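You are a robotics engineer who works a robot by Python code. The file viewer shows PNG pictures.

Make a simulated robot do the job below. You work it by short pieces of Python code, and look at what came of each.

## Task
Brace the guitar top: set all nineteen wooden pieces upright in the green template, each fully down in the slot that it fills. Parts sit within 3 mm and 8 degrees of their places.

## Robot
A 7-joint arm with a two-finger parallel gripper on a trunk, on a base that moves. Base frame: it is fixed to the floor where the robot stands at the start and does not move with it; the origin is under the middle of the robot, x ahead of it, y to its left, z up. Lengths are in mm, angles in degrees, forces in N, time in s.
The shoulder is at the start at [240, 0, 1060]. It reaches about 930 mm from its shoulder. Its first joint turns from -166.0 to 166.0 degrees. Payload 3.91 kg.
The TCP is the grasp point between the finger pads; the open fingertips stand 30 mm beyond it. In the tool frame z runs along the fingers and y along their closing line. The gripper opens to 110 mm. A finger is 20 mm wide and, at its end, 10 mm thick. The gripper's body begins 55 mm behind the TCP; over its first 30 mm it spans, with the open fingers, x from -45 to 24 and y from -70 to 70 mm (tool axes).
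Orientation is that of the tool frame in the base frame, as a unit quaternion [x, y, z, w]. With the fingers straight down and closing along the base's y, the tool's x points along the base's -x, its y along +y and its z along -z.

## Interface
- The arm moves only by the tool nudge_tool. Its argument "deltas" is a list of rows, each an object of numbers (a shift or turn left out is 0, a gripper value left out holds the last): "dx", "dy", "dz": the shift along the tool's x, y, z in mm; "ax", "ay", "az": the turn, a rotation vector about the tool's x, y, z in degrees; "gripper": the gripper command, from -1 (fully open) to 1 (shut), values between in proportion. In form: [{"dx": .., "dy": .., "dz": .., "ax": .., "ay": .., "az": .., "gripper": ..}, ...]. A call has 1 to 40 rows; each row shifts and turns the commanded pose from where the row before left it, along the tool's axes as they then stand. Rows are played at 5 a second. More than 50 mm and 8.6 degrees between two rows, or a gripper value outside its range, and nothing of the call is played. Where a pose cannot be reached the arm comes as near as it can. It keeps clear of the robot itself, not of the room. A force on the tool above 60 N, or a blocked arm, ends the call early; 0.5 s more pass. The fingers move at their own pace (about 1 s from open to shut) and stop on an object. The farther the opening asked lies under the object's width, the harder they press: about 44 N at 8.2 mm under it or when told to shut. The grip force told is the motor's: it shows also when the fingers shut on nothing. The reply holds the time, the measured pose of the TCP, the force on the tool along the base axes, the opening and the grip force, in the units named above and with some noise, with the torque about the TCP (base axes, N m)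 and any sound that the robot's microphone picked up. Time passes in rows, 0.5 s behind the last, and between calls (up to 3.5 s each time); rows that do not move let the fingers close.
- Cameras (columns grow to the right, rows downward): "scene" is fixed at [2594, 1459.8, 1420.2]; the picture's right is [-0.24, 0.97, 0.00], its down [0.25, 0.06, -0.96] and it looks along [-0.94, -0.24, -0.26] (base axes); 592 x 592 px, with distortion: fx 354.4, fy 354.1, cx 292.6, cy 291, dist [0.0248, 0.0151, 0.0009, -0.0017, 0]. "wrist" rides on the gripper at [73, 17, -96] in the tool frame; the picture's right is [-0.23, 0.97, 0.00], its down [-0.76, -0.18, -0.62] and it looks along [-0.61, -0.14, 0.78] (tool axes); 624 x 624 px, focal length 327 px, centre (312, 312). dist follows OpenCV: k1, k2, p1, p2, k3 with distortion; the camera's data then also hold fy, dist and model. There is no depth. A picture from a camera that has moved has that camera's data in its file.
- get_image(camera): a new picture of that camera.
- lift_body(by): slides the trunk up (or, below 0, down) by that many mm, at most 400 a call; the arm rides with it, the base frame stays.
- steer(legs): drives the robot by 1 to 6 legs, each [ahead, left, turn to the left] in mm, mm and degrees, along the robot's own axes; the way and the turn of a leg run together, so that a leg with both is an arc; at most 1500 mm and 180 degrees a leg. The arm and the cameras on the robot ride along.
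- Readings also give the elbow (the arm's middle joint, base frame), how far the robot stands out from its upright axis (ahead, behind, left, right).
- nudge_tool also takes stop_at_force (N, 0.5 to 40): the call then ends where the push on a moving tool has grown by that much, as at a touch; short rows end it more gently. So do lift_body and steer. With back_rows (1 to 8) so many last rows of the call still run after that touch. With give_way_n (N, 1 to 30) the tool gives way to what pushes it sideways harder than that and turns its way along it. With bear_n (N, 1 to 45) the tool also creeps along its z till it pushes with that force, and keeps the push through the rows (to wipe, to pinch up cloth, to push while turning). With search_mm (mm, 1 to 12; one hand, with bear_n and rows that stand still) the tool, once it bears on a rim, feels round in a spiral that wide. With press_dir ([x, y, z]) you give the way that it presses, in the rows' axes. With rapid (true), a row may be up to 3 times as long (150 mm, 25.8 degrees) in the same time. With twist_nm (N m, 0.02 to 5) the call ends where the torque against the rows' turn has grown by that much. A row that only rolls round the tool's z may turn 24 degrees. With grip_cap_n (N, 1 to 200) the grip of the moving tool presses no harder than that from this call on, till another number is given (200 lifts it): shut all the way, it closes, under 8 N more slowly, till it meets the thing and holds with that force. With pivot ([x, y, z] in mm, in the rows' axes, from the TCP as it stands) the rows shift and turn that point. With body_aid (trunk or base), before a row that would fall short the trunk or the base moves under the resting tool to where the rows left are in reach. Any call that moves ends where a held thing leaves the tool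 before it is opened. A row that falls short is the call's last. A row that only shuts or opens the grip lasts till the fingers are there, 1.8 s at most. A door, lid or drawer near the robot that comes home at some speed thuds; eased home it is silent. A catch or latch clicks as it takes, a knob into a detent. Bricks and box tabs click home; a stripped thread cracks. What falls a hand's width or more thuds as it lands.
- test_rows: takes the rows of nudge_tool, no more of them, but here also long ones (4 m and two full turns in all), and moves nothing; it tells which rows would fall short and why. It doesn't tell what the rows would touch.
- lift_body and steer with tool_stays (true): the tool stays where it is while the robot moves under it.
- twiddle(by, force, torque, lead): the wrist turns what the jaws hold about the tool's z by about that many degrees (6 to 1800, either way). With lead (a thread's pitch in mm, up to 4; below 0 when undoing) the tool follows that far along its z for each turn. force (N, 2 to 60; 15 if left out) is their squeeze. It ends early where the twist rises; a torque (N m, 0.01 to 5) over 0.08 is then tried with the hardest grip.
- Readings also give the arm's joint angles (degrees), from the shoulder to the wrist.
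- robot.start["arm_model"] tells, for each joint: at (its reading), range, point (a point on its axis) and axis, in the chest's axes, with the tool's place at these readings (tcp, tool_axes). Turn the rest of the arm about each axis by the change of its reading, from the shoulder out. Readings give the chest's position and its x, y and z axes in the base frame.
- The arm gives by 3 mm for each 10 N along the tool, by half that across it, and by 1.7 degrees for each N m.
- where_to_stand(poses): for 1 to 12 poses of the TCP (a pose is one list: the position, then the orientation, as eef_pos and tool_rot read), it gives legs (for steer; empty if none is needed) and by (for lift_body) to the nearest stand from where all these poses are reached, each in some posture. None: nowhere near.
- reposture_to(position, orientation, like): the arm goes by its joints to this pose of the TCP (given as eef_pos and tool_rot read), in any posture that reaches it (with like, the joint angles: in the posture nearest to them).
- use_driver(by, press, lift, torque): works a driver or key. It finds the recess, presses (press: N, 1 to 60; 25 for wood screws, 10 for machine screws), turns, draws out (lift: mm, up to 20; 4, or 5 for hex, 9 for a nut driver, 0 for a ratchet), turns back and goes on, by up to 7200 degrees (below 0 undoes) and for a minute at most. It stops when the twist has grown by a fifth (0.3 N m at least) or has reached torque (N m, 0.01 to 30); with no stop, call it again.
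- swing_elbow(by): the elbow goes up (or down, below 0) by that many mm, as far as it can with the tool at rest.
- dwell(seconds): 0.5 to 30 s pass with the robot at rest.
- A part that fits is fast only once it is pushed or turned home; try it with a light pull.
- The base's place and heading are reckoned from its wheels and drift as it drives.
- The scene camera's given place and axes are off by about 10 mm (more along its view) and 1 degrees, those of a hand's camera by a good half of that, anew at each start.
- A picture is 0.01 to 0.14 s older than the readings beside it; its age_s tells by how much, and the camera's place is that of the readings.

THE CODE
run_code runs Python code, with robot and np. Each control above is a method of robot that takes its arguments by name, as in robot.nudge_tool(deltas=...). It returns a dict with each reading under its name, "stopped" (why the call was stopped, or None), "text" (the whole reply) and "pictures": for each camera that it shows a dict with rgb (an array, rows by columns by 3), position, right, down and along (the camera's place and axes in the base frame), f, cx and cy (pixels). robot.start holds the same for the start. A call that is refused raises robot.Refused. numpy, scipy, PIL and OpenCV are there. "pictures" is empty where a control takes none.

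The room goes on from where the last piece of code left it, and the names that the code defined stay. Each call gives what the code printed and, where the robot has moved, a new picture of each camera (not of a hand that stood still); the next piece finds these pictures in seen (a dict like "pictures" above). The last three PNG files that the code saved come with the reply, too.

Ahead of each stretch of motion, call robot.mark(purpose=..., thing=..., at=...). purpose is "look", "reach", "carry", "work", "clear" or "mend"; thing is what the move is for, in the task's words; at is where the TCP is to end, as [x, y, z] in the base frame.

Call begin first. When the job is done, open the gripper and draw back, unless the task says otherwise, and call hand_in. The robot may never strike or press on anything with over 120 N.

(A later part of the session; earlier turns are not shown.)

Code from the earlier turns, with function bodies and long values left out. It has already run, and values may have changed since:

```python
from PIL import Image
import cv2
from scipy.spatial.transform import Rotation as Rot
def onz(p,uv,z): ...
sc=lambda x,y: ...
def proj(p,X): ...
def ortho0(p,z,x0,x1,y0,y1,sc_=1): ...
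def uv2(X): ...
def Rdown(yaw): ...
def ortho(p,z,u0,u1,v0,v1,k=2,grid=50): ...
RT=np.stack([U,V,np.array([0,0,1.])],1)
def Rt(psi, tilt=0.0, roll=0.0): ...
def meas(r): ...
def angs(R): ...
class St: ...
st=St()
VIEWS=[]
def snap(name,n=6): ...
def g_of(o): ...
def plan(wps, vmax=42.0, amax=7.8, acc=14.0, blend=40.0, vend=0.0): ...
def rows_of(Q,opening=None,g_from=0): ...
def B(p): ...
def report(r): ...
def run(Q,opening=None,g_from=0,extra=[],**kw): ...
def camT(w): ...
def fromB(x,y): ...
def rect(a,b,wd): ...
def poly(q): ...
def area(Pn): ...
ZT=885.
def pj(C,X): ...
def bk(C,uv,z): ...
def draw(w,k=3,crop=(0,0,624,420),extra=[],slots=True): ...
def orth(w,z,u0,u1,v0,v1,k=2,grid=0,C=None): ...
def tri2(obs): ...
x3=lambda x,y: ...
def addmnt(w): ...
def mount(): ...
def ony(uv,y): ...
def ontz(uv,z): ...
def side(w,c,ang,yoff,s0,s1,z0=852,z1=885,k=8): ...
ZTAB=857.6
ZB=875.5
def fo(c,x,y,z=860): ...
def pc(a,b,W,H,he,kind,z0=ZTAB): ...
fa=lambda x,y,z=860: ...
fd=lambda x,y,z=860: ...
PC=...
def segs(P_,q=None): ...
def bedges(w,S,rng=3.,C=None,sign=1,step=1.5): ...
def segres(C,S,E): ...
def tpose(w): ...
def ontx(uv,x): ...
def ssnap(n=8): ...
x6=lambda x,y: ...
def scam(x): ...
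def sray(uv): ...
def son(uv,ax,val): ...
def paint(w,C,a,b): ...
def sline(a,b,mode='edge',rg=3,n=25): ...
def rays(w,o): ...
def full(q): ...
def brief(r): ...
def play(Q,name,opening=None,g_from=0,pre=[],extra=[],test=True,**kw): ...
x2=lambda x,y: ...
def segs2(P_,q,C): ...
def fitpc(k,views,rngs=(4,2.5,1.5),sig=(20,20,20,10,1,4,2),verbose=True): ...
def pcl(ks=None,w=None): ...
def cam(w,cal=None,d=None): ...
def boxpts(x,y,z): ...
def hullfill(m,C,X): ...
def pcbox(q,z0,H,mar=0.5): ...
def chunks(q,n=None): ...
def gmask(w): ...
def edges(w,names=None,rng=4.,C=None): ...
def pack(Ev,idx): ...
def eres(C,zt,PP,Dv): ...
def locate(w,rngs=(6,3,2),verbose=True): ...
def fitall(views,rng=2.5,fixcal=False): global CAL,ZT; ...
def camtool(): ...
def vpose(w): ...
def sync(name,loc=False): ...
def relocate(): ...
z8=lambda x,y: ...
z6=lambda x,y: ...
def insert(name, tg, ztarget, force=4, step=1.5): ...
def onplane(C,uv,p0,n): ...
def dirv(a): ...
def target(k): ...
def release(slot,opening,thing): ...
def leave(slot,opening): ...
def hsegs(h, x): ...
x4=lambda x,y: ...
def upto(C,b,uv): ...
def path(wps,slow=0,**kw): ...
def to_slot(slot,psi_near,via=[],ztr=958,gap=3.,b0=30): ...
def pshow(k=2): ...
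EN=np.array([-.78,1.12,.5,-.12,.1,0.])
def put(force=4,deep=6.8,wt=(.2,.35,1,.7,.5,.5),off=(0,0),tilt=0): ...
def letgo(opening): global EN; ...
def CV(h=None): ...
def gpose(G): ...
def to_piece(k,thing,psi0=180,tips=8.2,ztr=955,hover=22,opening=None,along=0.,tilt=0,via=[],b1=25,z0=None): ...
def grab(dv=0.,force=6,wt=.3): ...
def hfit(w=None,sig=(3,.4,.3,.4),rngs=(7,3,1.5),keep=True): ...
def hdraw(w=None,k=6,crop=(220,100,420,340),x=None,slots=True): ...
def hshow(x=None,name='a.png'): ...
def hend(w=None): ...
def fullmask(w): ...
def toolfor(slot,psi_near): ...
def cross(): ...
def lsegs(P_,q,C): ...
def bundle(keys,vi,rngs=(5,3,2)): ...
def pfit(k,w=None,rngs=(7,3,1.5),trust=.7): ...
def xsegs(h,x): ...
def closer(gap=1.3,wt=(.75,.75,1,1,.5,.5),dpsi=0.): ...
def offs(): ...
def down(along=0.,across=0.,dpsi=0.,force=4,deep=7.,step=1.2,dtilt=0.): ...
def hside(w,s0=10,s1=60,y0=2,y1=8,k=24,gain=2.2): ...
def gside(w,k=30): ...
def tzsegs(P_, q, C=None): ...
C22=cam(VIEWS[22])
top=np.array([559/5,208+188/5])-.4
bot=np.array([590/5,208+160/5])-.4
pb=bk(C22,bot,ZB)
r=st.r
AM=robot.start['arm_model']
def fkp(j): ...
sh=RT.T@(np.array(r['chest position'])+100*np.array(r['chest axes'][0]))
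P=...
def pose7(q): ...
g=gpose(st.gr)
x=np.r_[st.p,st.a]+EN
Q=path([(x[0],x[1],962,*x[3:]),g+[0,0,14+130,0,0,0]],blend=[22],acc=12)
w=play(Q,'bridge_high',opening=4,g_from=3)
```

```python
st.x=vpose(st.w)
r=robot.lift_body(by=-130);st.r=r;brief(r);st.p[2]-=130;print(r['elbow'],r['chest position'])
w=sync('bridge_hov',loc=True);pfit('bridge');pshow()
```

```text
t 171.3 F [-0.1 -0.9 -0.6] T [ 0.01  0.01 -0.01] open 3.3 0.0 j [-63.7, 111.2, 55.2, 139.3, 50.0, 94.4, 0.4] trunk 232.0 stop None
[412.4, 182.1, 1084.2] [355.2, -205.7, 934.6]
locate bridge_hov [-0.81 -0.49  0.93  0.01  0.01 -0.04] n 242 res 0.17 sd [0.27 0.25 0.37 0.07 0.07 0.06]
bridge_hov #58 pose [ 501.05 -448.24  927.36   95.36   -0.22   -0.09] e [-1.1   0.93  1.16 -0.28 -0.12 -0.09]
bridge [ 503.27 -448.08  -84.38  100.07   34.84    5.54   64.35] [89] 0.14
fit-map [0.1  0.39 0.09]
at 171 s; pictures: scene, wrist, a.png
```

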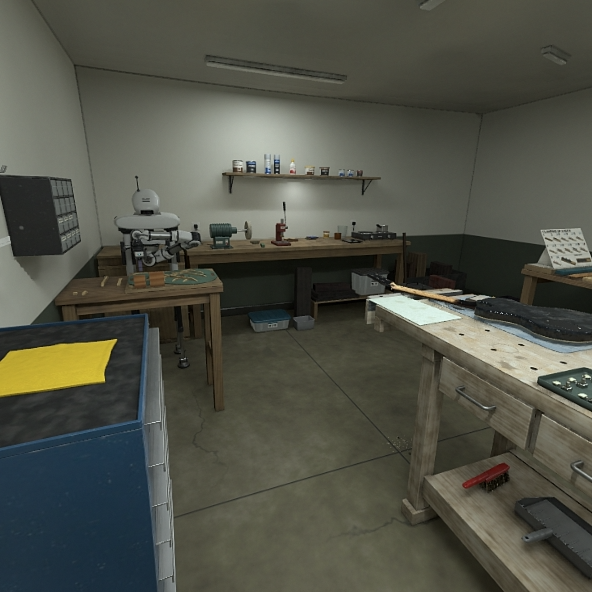

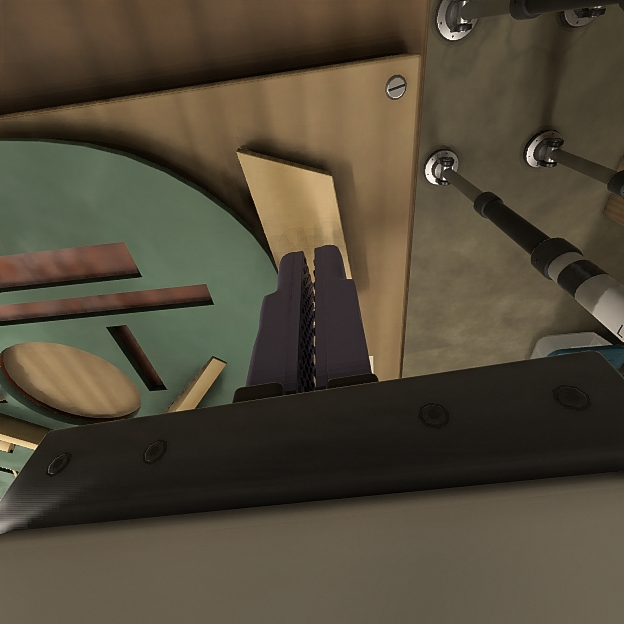

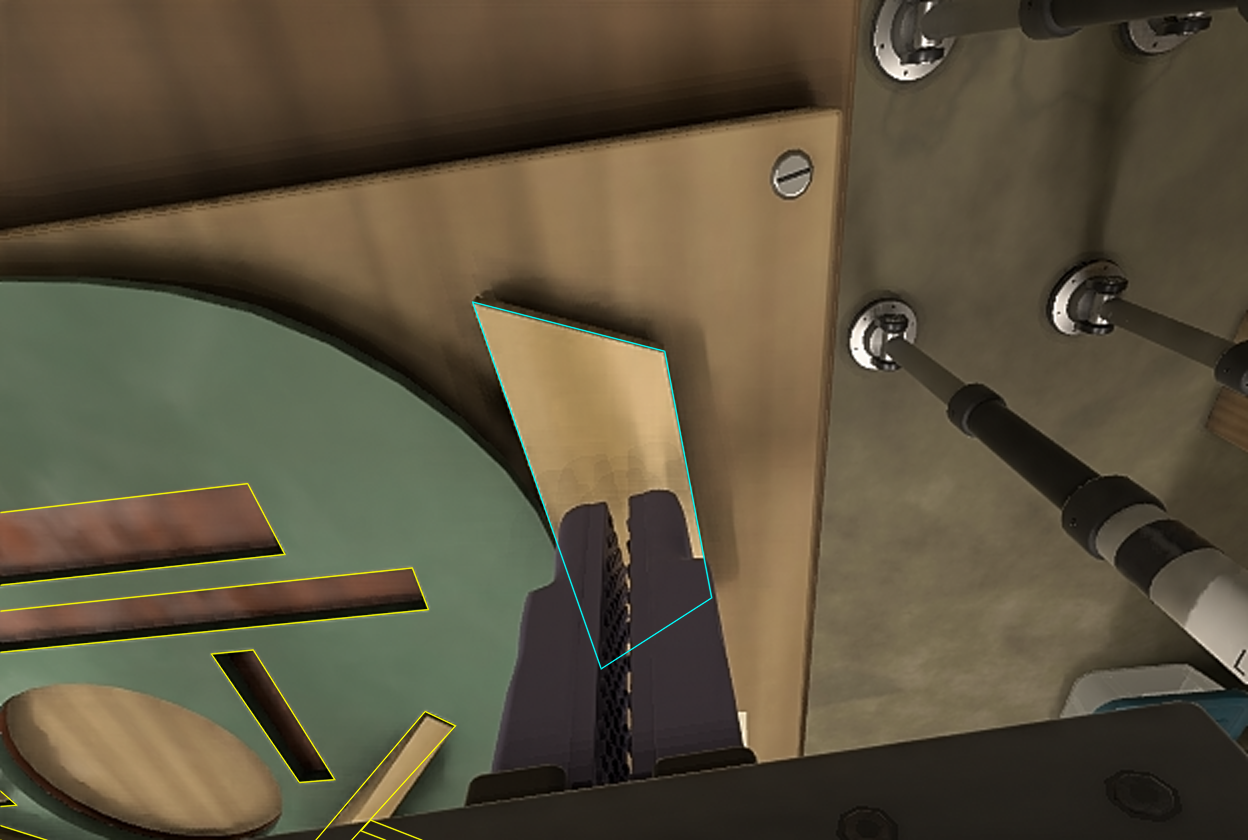

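```python
print(robot.test_rows(deltas=[{'dz':15},{'dy':18},{'dz':5}])['text'])
robot.mark(purpose='reach',thing='bridge plate',at=B((st.x[0],st.x[1],912.7)))
e0=st.e.copy()
r=robot.nudge_tool(deltas=[{'dz':4.5},{'dz':4.5},{'dz':2.5},{'dz':1.5},{'dz':1.2},{'dz':1.2},{'dz':1.2},{'dz':1.0}],stop_at_force=3);st.r=r;brief(r)
w=sync('bridge_touch',loc=True)
if r['stopped']:
    end=st.x[:3]+Rt(st.x[3]).apply([0,17.5,0])
    robot.mark(purpose='work',thing='bridge plate',at=B(end))
    r=robot.nudge_tool(deltas=[{'dy':1.5},{'dy':4},{'dy':4.5},{'dy':4.5},{'dy':3}],bear_n=4);st.r=r;brief(r)
    st.p+=st.R.apply([0,17.5,0]);w=sync('bridge_slid',loc=True)
    Image.fromarray(draw(w,2,extra=pcl())).save('a.png')
```

```text
every row is in reach
t 173.1 F [ 0.8 -0.4 -0.6] T [ 0.04 -0.02 -0.02] open 3.3 0.0 j [-63.6, 110.6, 57.1, 140.7, 51.7, 93.1, 0.0] trunk 233.0 stop stopped in row 6: the force on the tool changed by as much as was asked; the commanded pose now lies on the row's line, as far along as the tool got
  >> ["stopped in row 6: the force on the tool changed by as much as was asked; the commanded pose now lies on the row's line, as far along as the tool got"]
locate bridge_touch [ 0.88 -0.03 -0.2  -0.02 -0.01  0.01] n 220 res 0.15 sd [0.25 0.21 0.33 0.07 0.06 0.05]
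bridge_touch #59 pose [ 501.02 -448.49  913.86   95.32   -0.18   -0.13] e [ -1.13   0.69 -12.34  -0.32  -0.08  -0.13]
t 174.5 F [ 0.7 -0.2  2.3] T [-0.03 -0.02  0.01] open 3.4 0.0 j [-64.1, 110.8, 54.8, 143.0, 50.0, 92.5, -2.2] trunk 233.0 stop None
locate bridge_slid [ 0.2   0.4   0.43  0.02 -0.   -0.03] n 195 res 0.16 sd [0.28 0.27 0.38 0.08 0.06 0.07]
bridge_slid #60 pose [ 484.45 -450.46  913.88   95.47   -0.1     0.14] e [ -0.28   0.44 -12.32  -0.17  -0.     0.14]
at 175 s; pictures: scene, wrist, a.png
```

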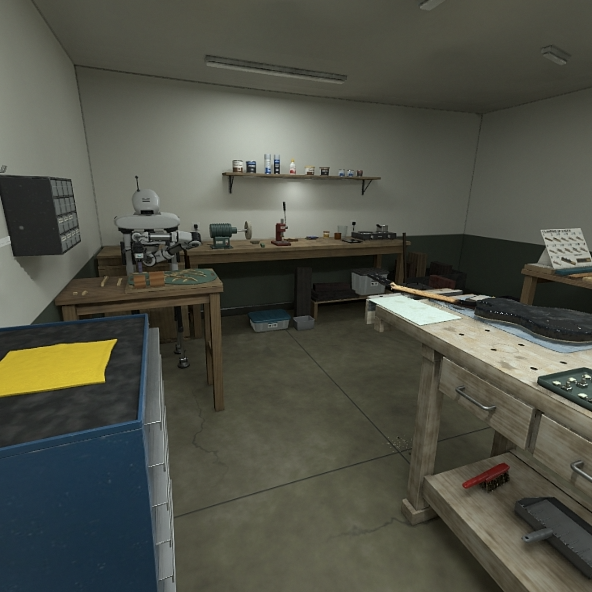

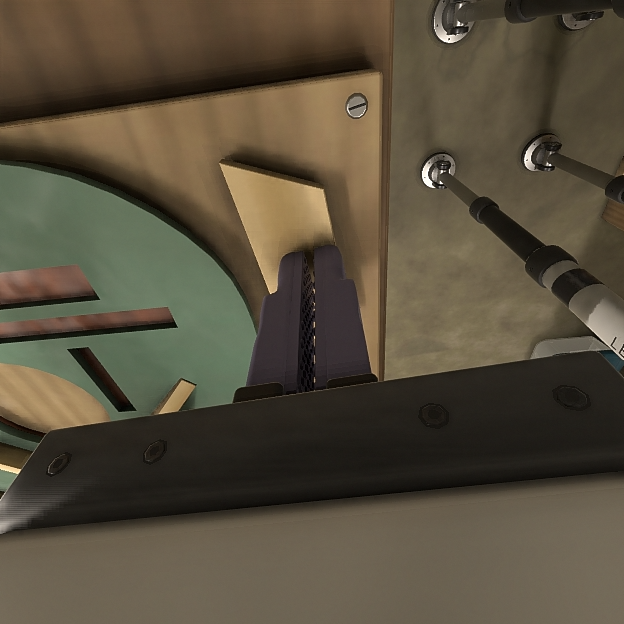

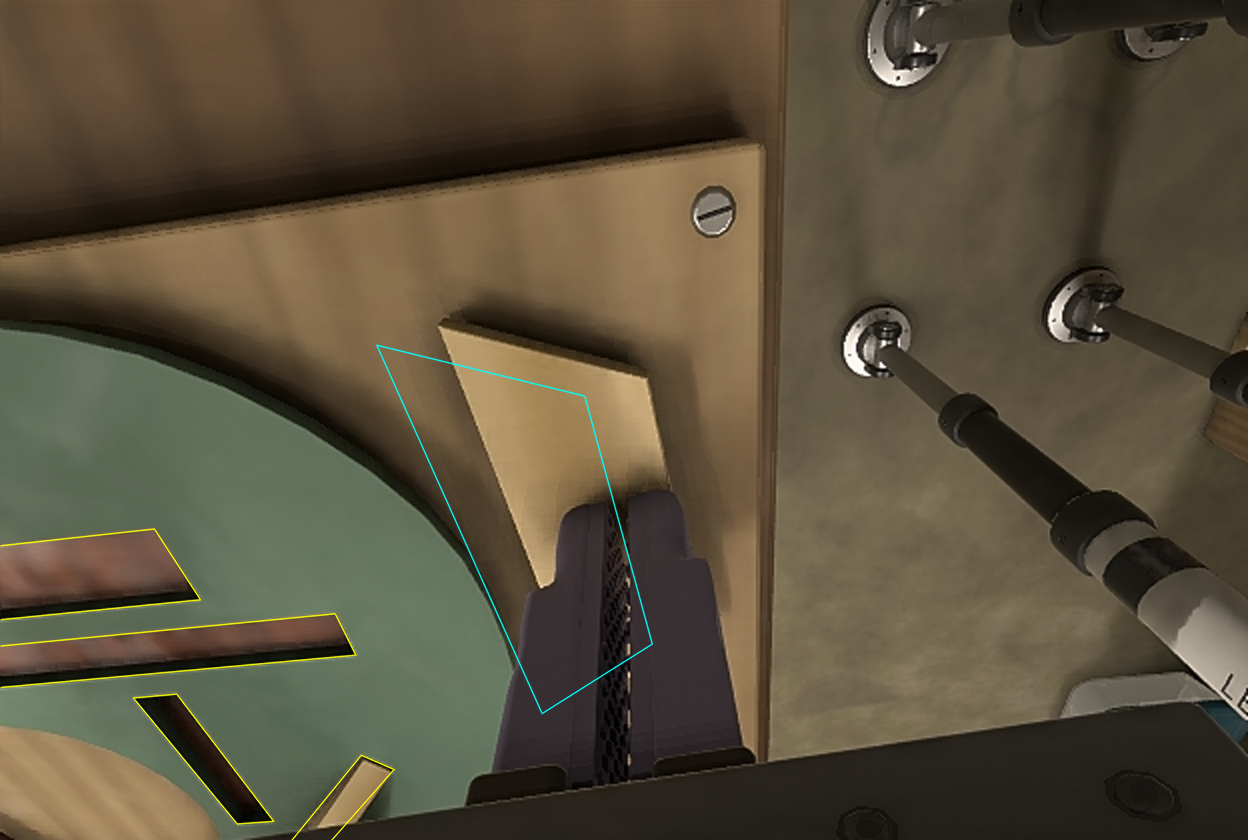

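```python
st.p[2]=st.x[2]-1.0-.5;st.e=st.x-np.r_[st.p,st.a]
qold=PC['bridge']['q'].copy();PC['bridge']['q'][:2]+=dirv(qold[2]+90)*-15.5
E=fitpc('bridge',[st.w],rngs=(7,3,1.5),sig=(20,20,20,.1,.1,.1,.1));q=PC['bridge']['q'];print('moved',(q[:2]-qold[:2])@dirv(qold[2]+90),(q[:2]-qold[:2])@dirv(qold[2]))
P2=dict(PC['bridge']);P2['q']=q.copy();P2['q'][5]=0
ex=pcl(['bridge'])+[(s_[:2],(255,0,255)) for s_ in tzsegs(P2,P2['q'])[:1]]
Image.fromarray(draw(st.w,7,(200,140,380,320),extra=ex)).save('a.png')
print('tool rel',Rt(st.x[3]).inv().apply(np.r_[q[:2]-st.x[:2],0]).round(2))
```

```text
bridge [ 490.88 -449.99  -84.34  100.01   34.79    5.49   64.42] [74] 0.11
moved -12.416709546640854 0.4362094147308648
tool rel [ 0.15 -6.45  0.  ]
at 175 s; pictures: a.png
```

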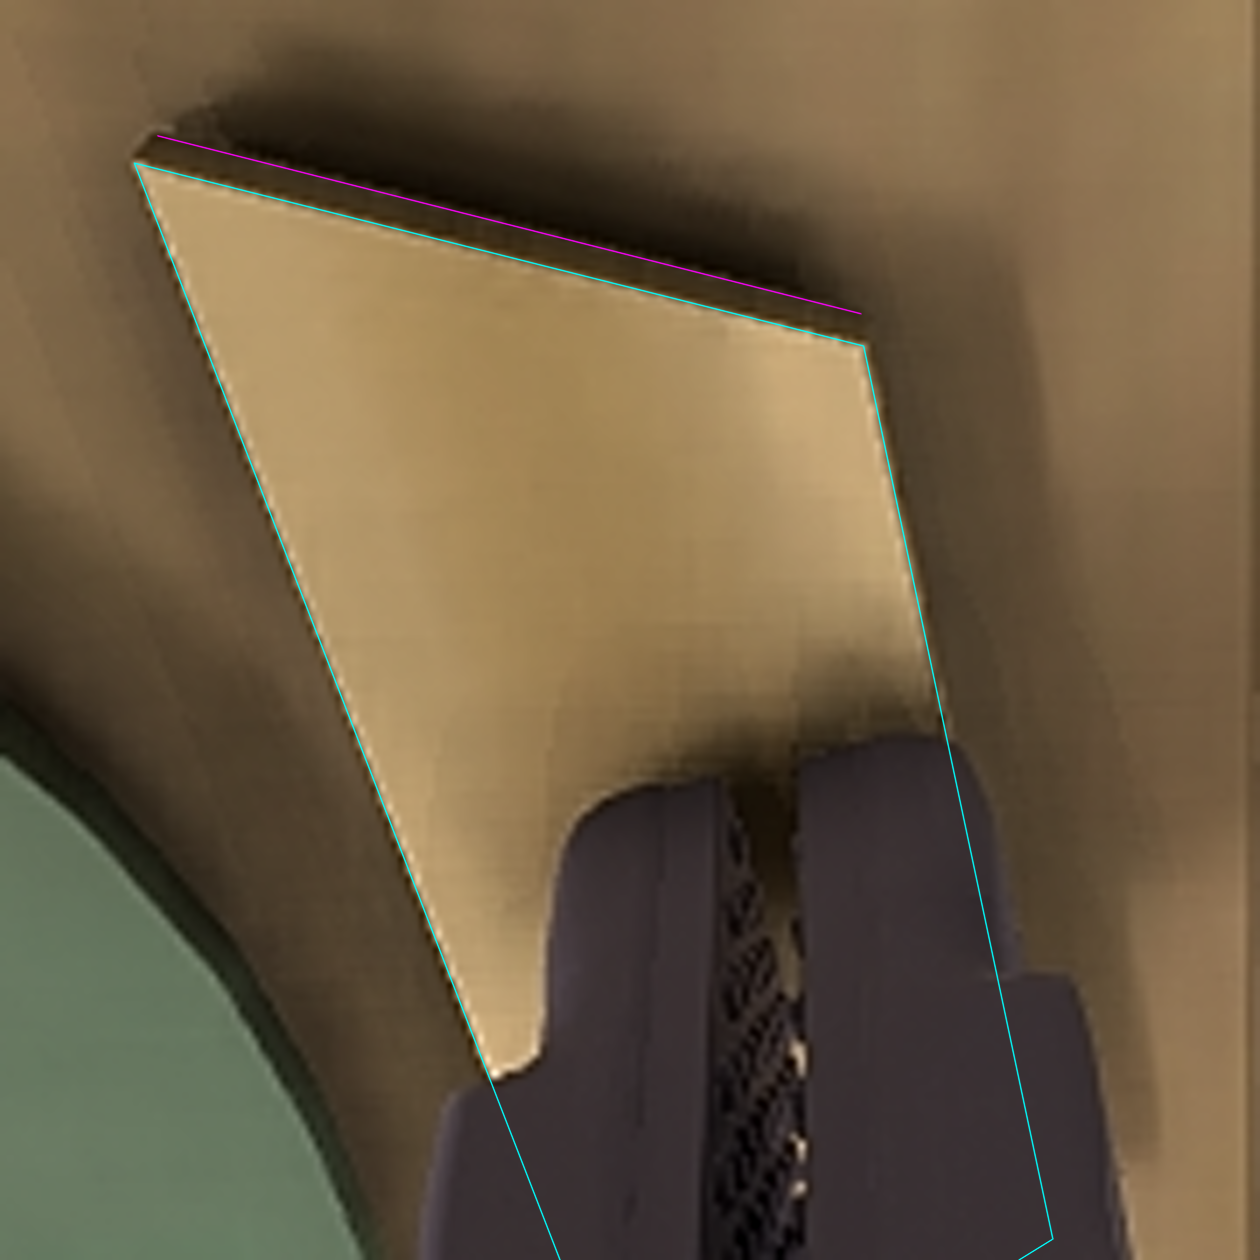

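```python
end=st.x[:3]+Rt(st.x[3]).apply([0,4.5,0])
robot.mark(purpose='work',thing='bridge plate',at=B(end))
r=robot.nudge_tool(deltas=[{'dy':2.2},{'dy':2.3}],bear_n=4);st.r=r;brief(r)
st.p+=st.R.apply([0,4.5,0]);w=sync('bridge_slid2',loc=True)
st.p[2]=st.x[2]-1.0-.3*max(r['contact_force'][2],0);st.e=st.x-np.r_[st.p,st.a]
PC['bridge']['q'][:2]+=dirv(qold[2]+90)*-4;PC['bridge']['q'][5]=6.
E=fitpc('bridge',[st.w],rngs=(7,3,1.5),sig=(20,20,20,.1,.1,.1,.1));q=PC['bridge']['q'];mv=-(q[:2]-qold[:2])@dirv(qold[2]+90);print('moved',mv)
if mv>14.5:
    st.gr=dict(k='bridge',psi0=180,tips=4.4,along=3.,thing='bridge plate',tilt=0);g=gpose(st.gr);robot.mark(purpose='reach',thing='bridge plate',at=B(g))
    c=g-np.r_[-1.1,.8,1.,-.28,-.1,0];x=np.r_[st.p,st.a]
    Q=np.array([x+[0,0,4,0,0,0],np.r_[(x[:2]+c[:2])/2,918,c[3:]],np.r_[c[:2],918,c[3:]]])
    w=play(Q,'bridge_open',opening=41,g_from=1,extra=[{}]);locate(w);st.x=vpose(w);st.e=st.x-np.r_[st.p,st.a];print(st.e.round(2))
    pfit('bridge',trust=0);pshow()
```

```text
t 175.3 F [ 1.2 -0.9  5.3] T [-0.06  0.01  0.04] open 2.9 0.1 j [-64.3, 110.9, 54.2, 143.5, 49.5, 92.3, -2.8] trunk 233.0 stop None
locate bridge_slid2 [ 0.35 -0.57  0.21 -0.01 -0.01 -0.03] n 188 res 0.15 sd [0.29 0.27 0.36 0.07 0.07 0.07]
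bridge_slid2 #61 pose [ 480.19 -450.74  913.72   95.43   -0.05    0.24] e [-0.06  0.6   1.34 -0.21  0.05  0.24]
bridge [ 486.62 -450.43  -84.36  100.     34.62    5.98   64.43] [73] 0.12
moved 16.698329718537696
t 176.2 F [-0.4 -0.2 -0.4] T [-0.03 -0.02  0.01] open 40.9 0.1 j [-63.5, 111.4, 54.5, 141.9, 49.6, 92.7, -2.2] trunk 233.0 stop None
bridge_open #62 pose [ 487.64 -454.39  919.33   95.43   -0.08    0.18] e [ 0.01 -0.13  1.33 -0.5  -0.18  0.18]
locate bridge_open [-1.    1.07 -0.02  0.01  0.01  0.03] n 209 res 0.15 sd [0.28 0.26 0.32 0.07 0.06 0.06]
[-1.04  0.96  1.32 -0.47 -0.19  0.18]
bridge [ 486.05 -450.09  -84.43   99.91   34.96    5.21   64.16] [154] 0.14
fit-map [-0.57  0.34 -0.07]
at 176 s; pictures: scene, wrist, a.png
```

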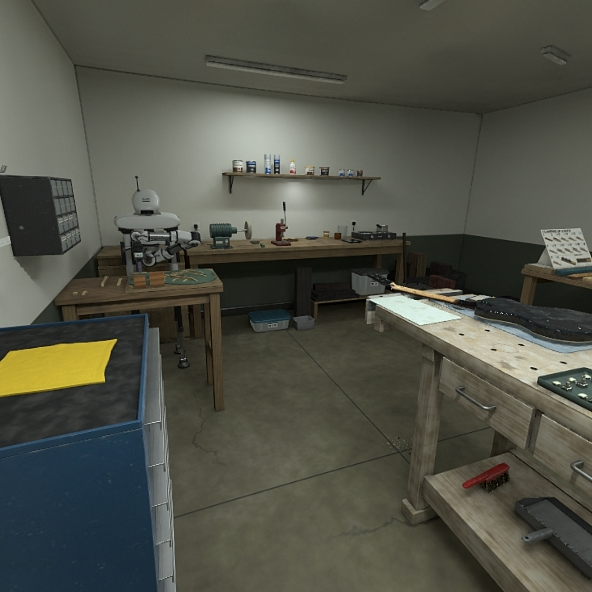

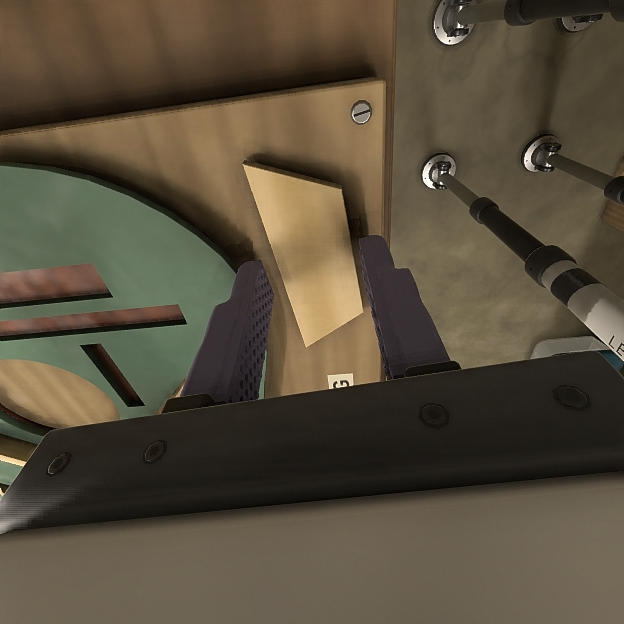

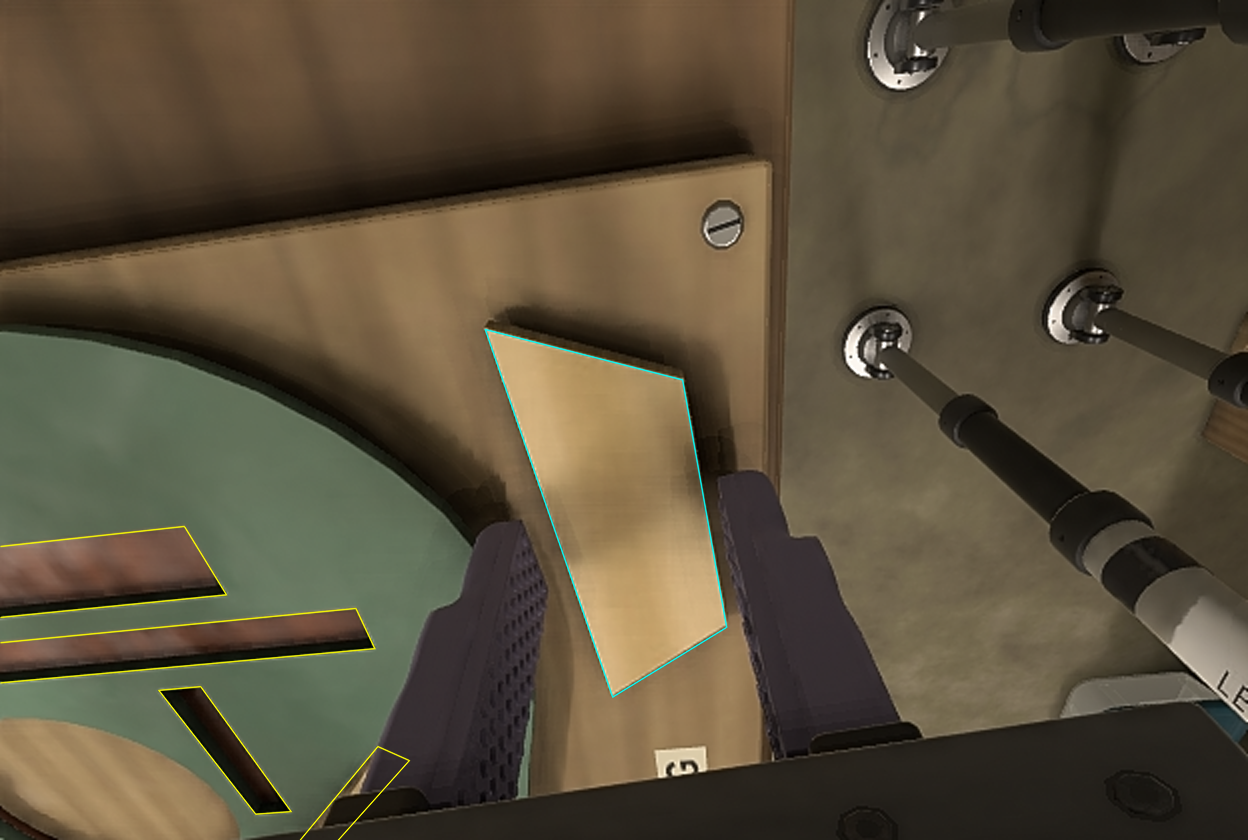

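```python
def tzh(h,x):
    P_=dict(z0=0.);S=tzsegs(P_,np.array([0,0,0,h['L'],h['W'],h['H'],h['he']]));S[:,:,1]*=-1
    S=S@Rot.from_euler('z',x[2],degrees=True).as_matrix().T;S[:,:,2]*=-1;S[:,:2]+=np.array([x[0],x[1],x[3]]);return S
PC['bridge']['q'][3:]=[99.9,34.9,5.5,64.2];st.gr['tips']=4.2
ok=grab(force=4,wt=1.);print(ok)
st.held['sf']=tzh;locate(st.w);print(vpose(st.w).round(2))
x=hfit(sig=(3,1,.6,.6),rngs=(3,2,1.5));Image.fromarray(hdraw(k=5,crop=(210,140,410,370))).save('a.png')
```

```text
t 177.9 F [-0.3 -0.2  0.8] T [-0.03 -0.02  0.  ] open 33.7 44.0 j [-63.7, 110.7, 55.8, 143.1, 50.6, 91.5, -2.8] trunk 233.0 stop None
  >> ['mean force: [0.06, 0.22, 0.09]']
bridge_grip #63 pose [ 485.94 -452.98  909.38   95.93    0.37   -0.08] e [-1.06  1.09  1.   -0.16  0.18  0.09]
zb 34.04
True
locate bridge_grip [-0.01 -0.23  0.11  0.   -0.01 -0.02] n 185 res 0.16 sd [0.26 0.26 0.32 0.07 0.06 0.06]
[ 485.97 -453.21  909.5    95.91    0.36   -0.08]
held [-3.26 -0.31  0.3  33.76] [39 39 43 14] 0.17
at 178 s; pictures: scene, wrist, a.png
```

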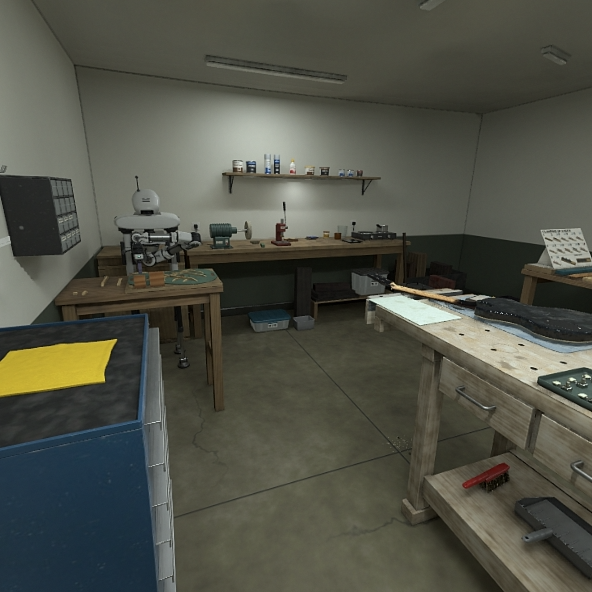

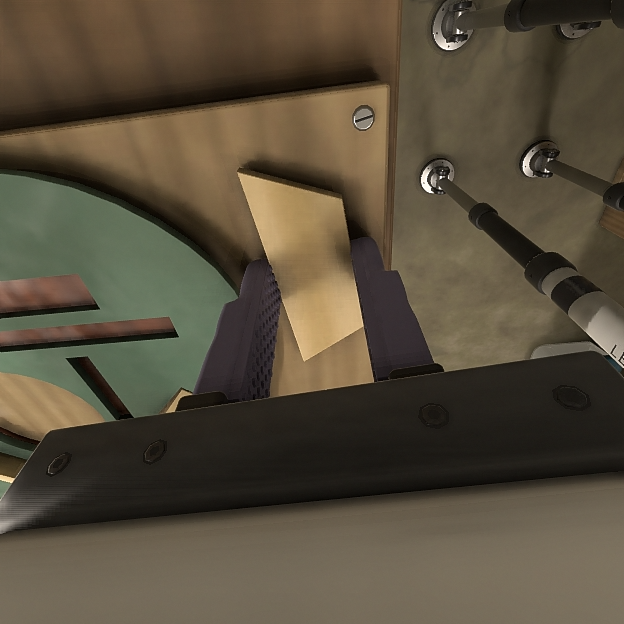

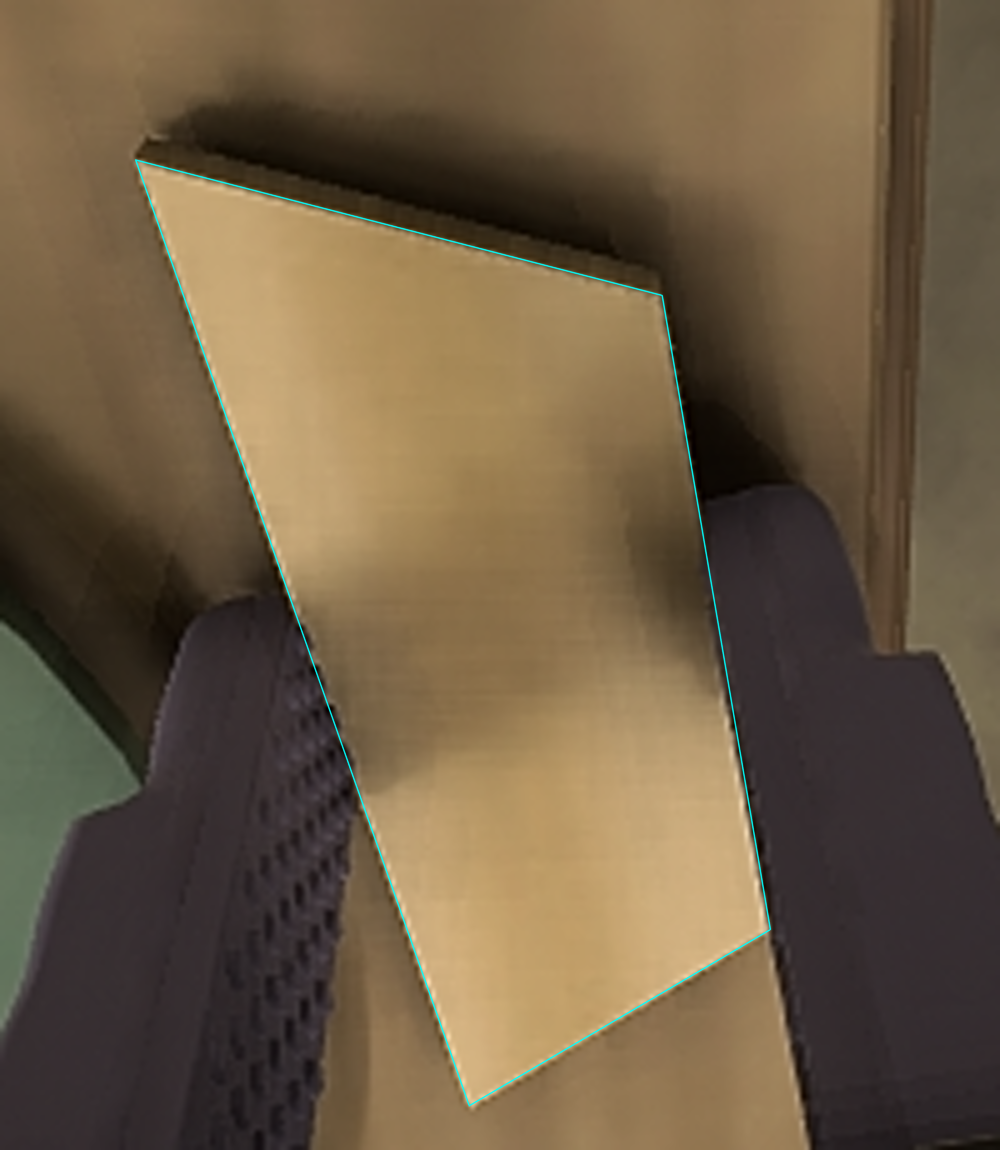

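```python
st.held['tilt']=.3;x=hfit(sig=(3,1,.6,.6),rngs=(2,1.5))
st.zb=st.held['zb']=33.9;st.x=vpose(st.w)
w=to_slot('bridge',179,ztr=948,gap=2.6,b0=22)
x=hfit(sig=(3,1,.6,.6),rngs=(3,2,1.5),keep=False);offs();print(st.r['elbow']);Image.fromarray(hdraw(k=5,crop=(210,140,410,370))).save('a.png')
```

```text
held [-3.23 -0.38  0.26 34.06] [39 39 43 14] 0.15
t 182.0 F [-0.3  0.5 -0.7] T [-0.    0.01  0.  ] open 33.7 43.9 j [-79.8, 110.3, 75.6, 107.0, 66.2, 96.9, -31.0] trunk 233.0 stop None
locate bridge_hov [-0.53 -0.04 -0.05  0.    0.02 -0.01] n 75 res 0.17 sd [0.27 0.19 0.3  0.06 0.09 0.05]
bridge_hov #64 pose [ 680.2  -212.88  920.65  179.29    0.06    0.01] e [ 0.08  0.8   1.58 -0.2  -0.14  0.01]
wanted [ 679.27 -213.16  919.57  179.38    0.3     0.  ]
held [-3.08 -0.35  0.22 33.93] [39 39 43 14] 0.16
along 0.93 across -0.29 yaw -0.08 ends [-0.22 -0.37] gap 3.68
[323.7, 171.7, 1068.3]
at 182 s; pictures: scene, wrist, a.png
```

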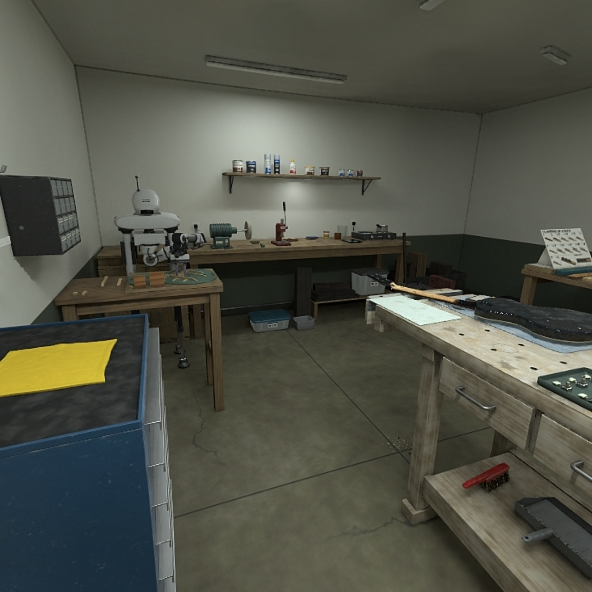

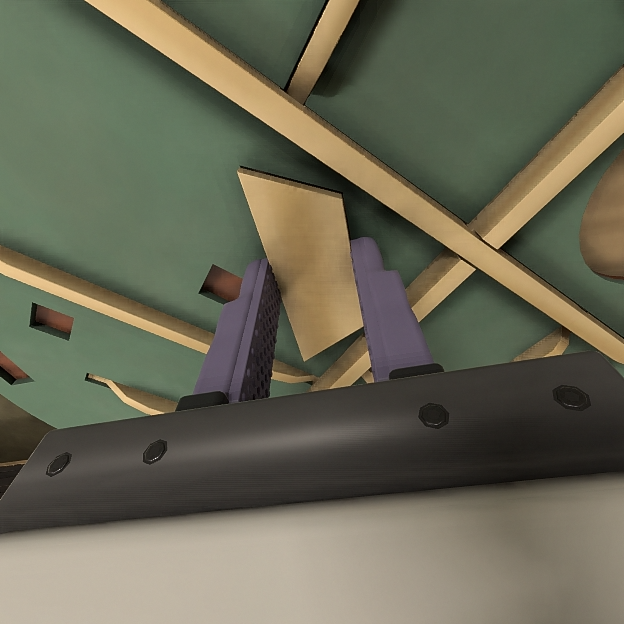

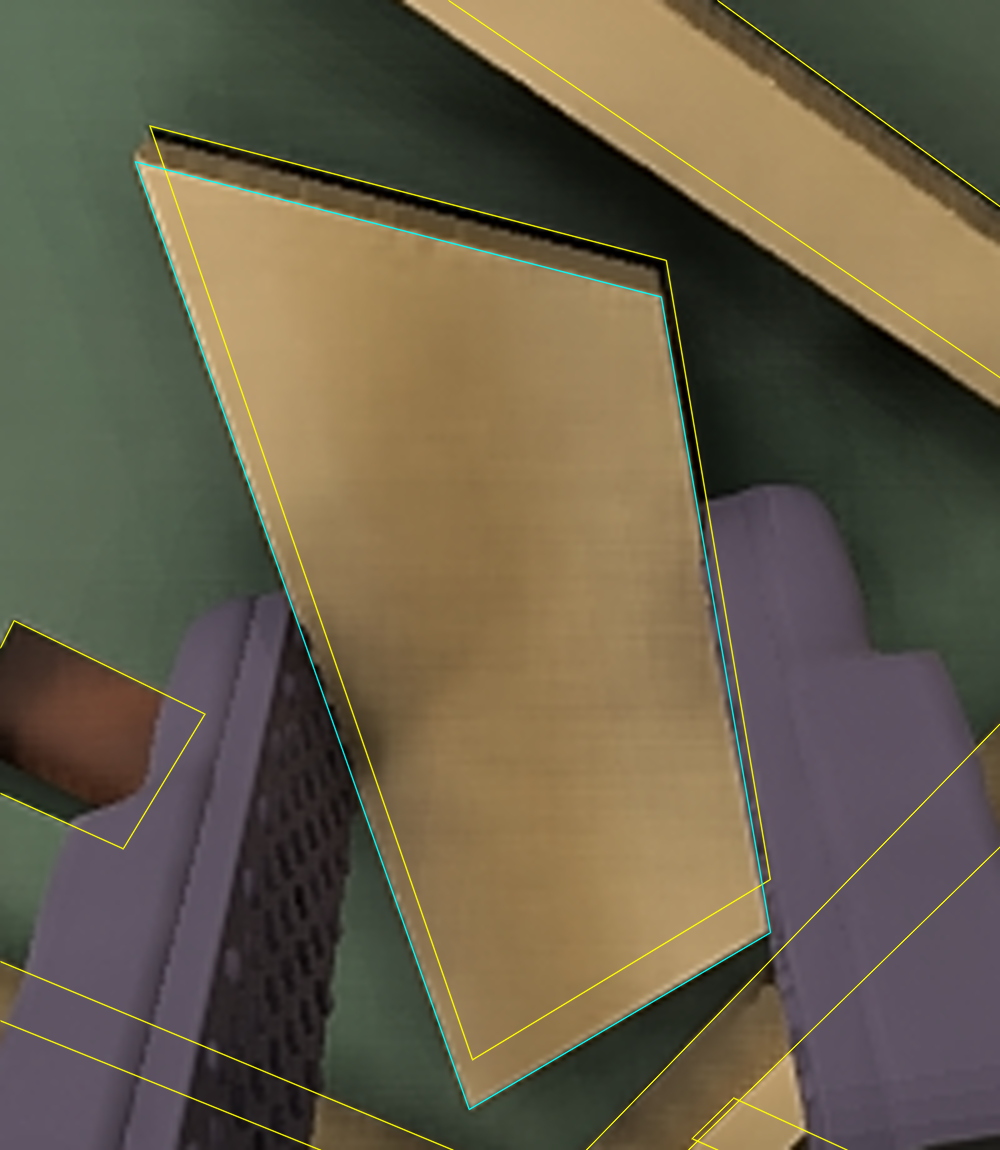

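```python
st.held['dx']=-3.12;st.held['dy']=-.36;st.held['dpsi']=.24
closer(gap=.9,wt=(.4,.6,1,1,.5,.5))
x=hfit(sig=(3,1,.6,.6),rngs=(3,2,1.5),keep=False);offs();Image.fromarray(hdraw(k=5,crop=(210,140,410,370),slots=False)).save('a.png')
```

```text
t 182.8 F [-0.1 -0.1  0.3] T [-0.02  0.   -0.02] open 33.7 44.1 j [-79.8, 110.1, 75.8, 107.3, 66.5, 96.7, -31.0] trunk 233.0 stop None
locate bridge_hov2 [-0.45  0.11 -0.24 -0.01  0.01 -0.01] n 72 res 0.15 sd [0.26 0.19 0.34 0.07 0.07 0.05]
bridge_hov2 #65 pose [ 680.21 -213.07  917.93  179.29   -0.01   -0.03] e [ 0.58  0.76  1.65 -0.27 -0.21 -0.03]
held [-3.09 -0.35  0.21 33.96] [39 39 43 14] 0.15
along 1.05 across -0.08 yaw -0.07 ends [-0.03 -0.14] gap 0.97
at 183 s; pictures: scene, wrist, a.png
```

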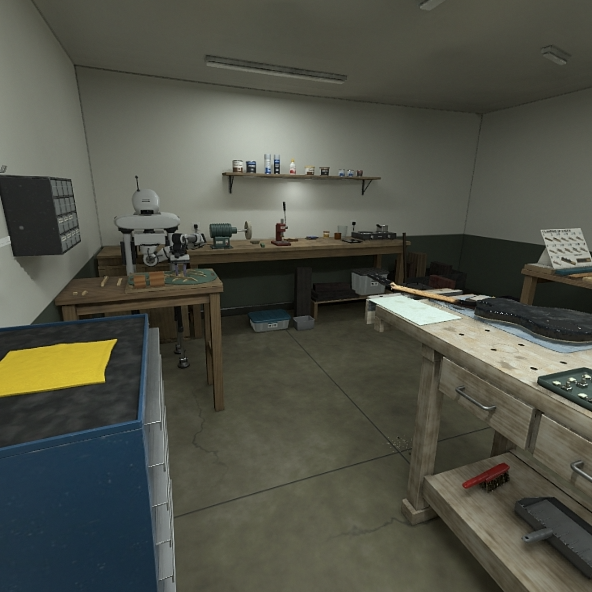

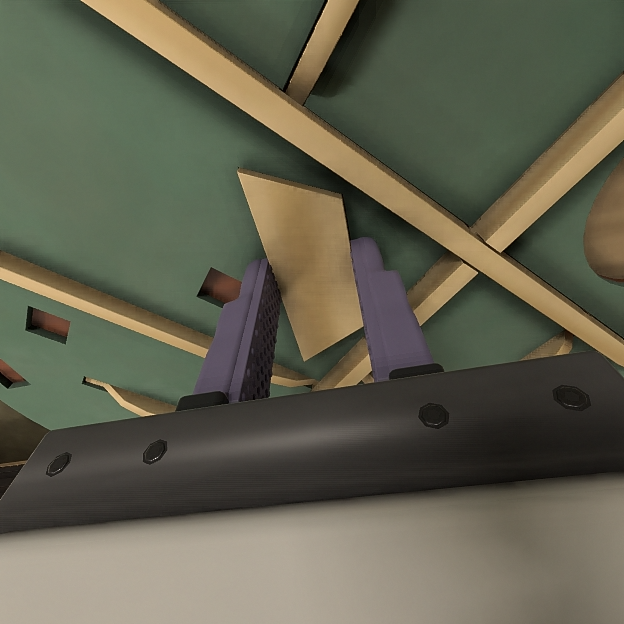

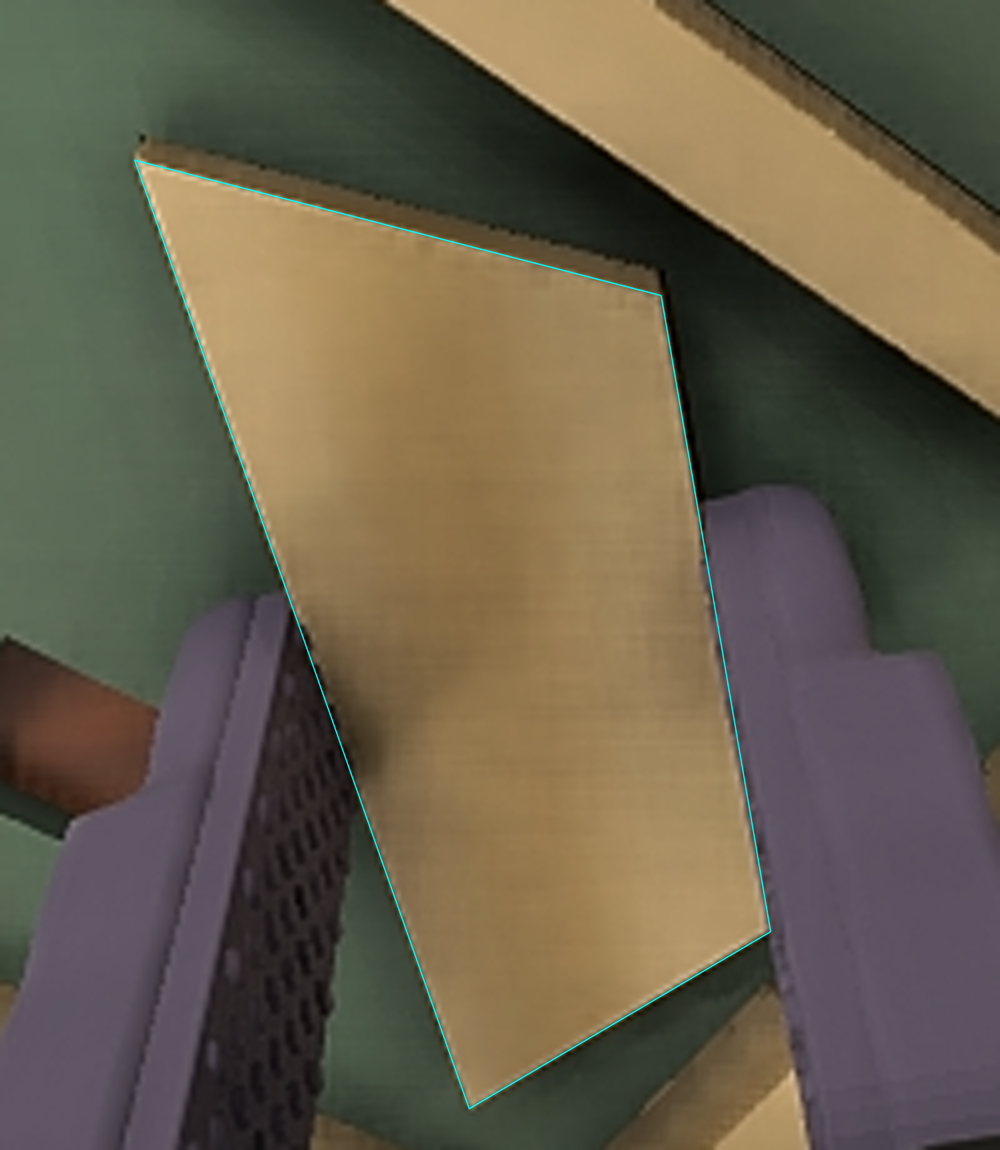

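```python
def down2(along=0.,across=0.,dpsi=0.,deep=7.,step=1.,force=4,wait=1,lift=0.):
    tg=st.x.copy();tg[:2]+=Rt(st.x[3]).apply([along,across,0])[:2];tg[3]+=dpsi
    c=tg-st.e;z0=st.p[2];e0=st.e.copy();z1=ZT-deep+st.zb-e0[2];n=int(np.ceil((z0-z1)/step))
    Q=[np.r_[c[:2],z0+lift,c[3:]]]*wait+[np.r_[c[:2],z,c[3:]] for z in np.linspace(z0,z1,n+1)[1:]]
    r=robot.nudge_tool(deltas=rows_of(np.array(Q)),stop_at_force=force);st.r=r
    st.p=Q[-1][:3].copy();st.a=Q[-1][3:].copy();st.R=Rt(*st.a);brief(r)
    w=sync(st.sl[0]+'_in',loc=True)
    if r['stopped']:
        Fz=r['contact_force'][2];st.p[2]=st.x[2]-e0[2]-Fz*.4;st.e=st.x-np.r_[st.p,st.a]
    offs();return w
w=down2(along=-.8,across=0.05,deep=4.2,step=.9,force=3,wait=2)
x=hfit(sig=(3,1,.6,.6),rngs=(3,2,1.5),keep=False);Image.fromarray(hdraw(k=5,crop=(210,140,410,370),slots=False)).save('a.png')
```

```text
t 184.8 F [-0.2 -0.2  0.1] T [0.   0.   0.02] open 33.7 44.0 j [-80.0, 110.0, 75.9, 107.8, 66.6, 96.5, -31.2] trunk 232.0 stop stopped in row 8: the force on the tool changed by as much as was asked; the commanded pose now lies on the row's line, as far along as the tool got
  >> ["stopped in row 8: the force on the tool changed by as much as was asked; the commanded pose now lies on the row's line, as far along as the tool got"]
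locate bridge_in [ 0.3   0.38 -0.54  0.01 -0.01 -0.01] n 70 res 0.16 sd [0.25 0.19 0.35 0.07 0.08 0.05]
bridge_in #66 pose [ 678.6  -213.51  915.48  179.27    0.04    0.02] e [-0.24  0.35  4.36 -0.29 -0.16  0.02]
along -0.56 across 0.38 yaw -0.09 ends [0.45 0.29] gap -1.49
held [-3.14 -0.35  0.21 34.04] [39 39 43 14] 0.17
at 185 s; pictures: scene, wrist, a.png
```

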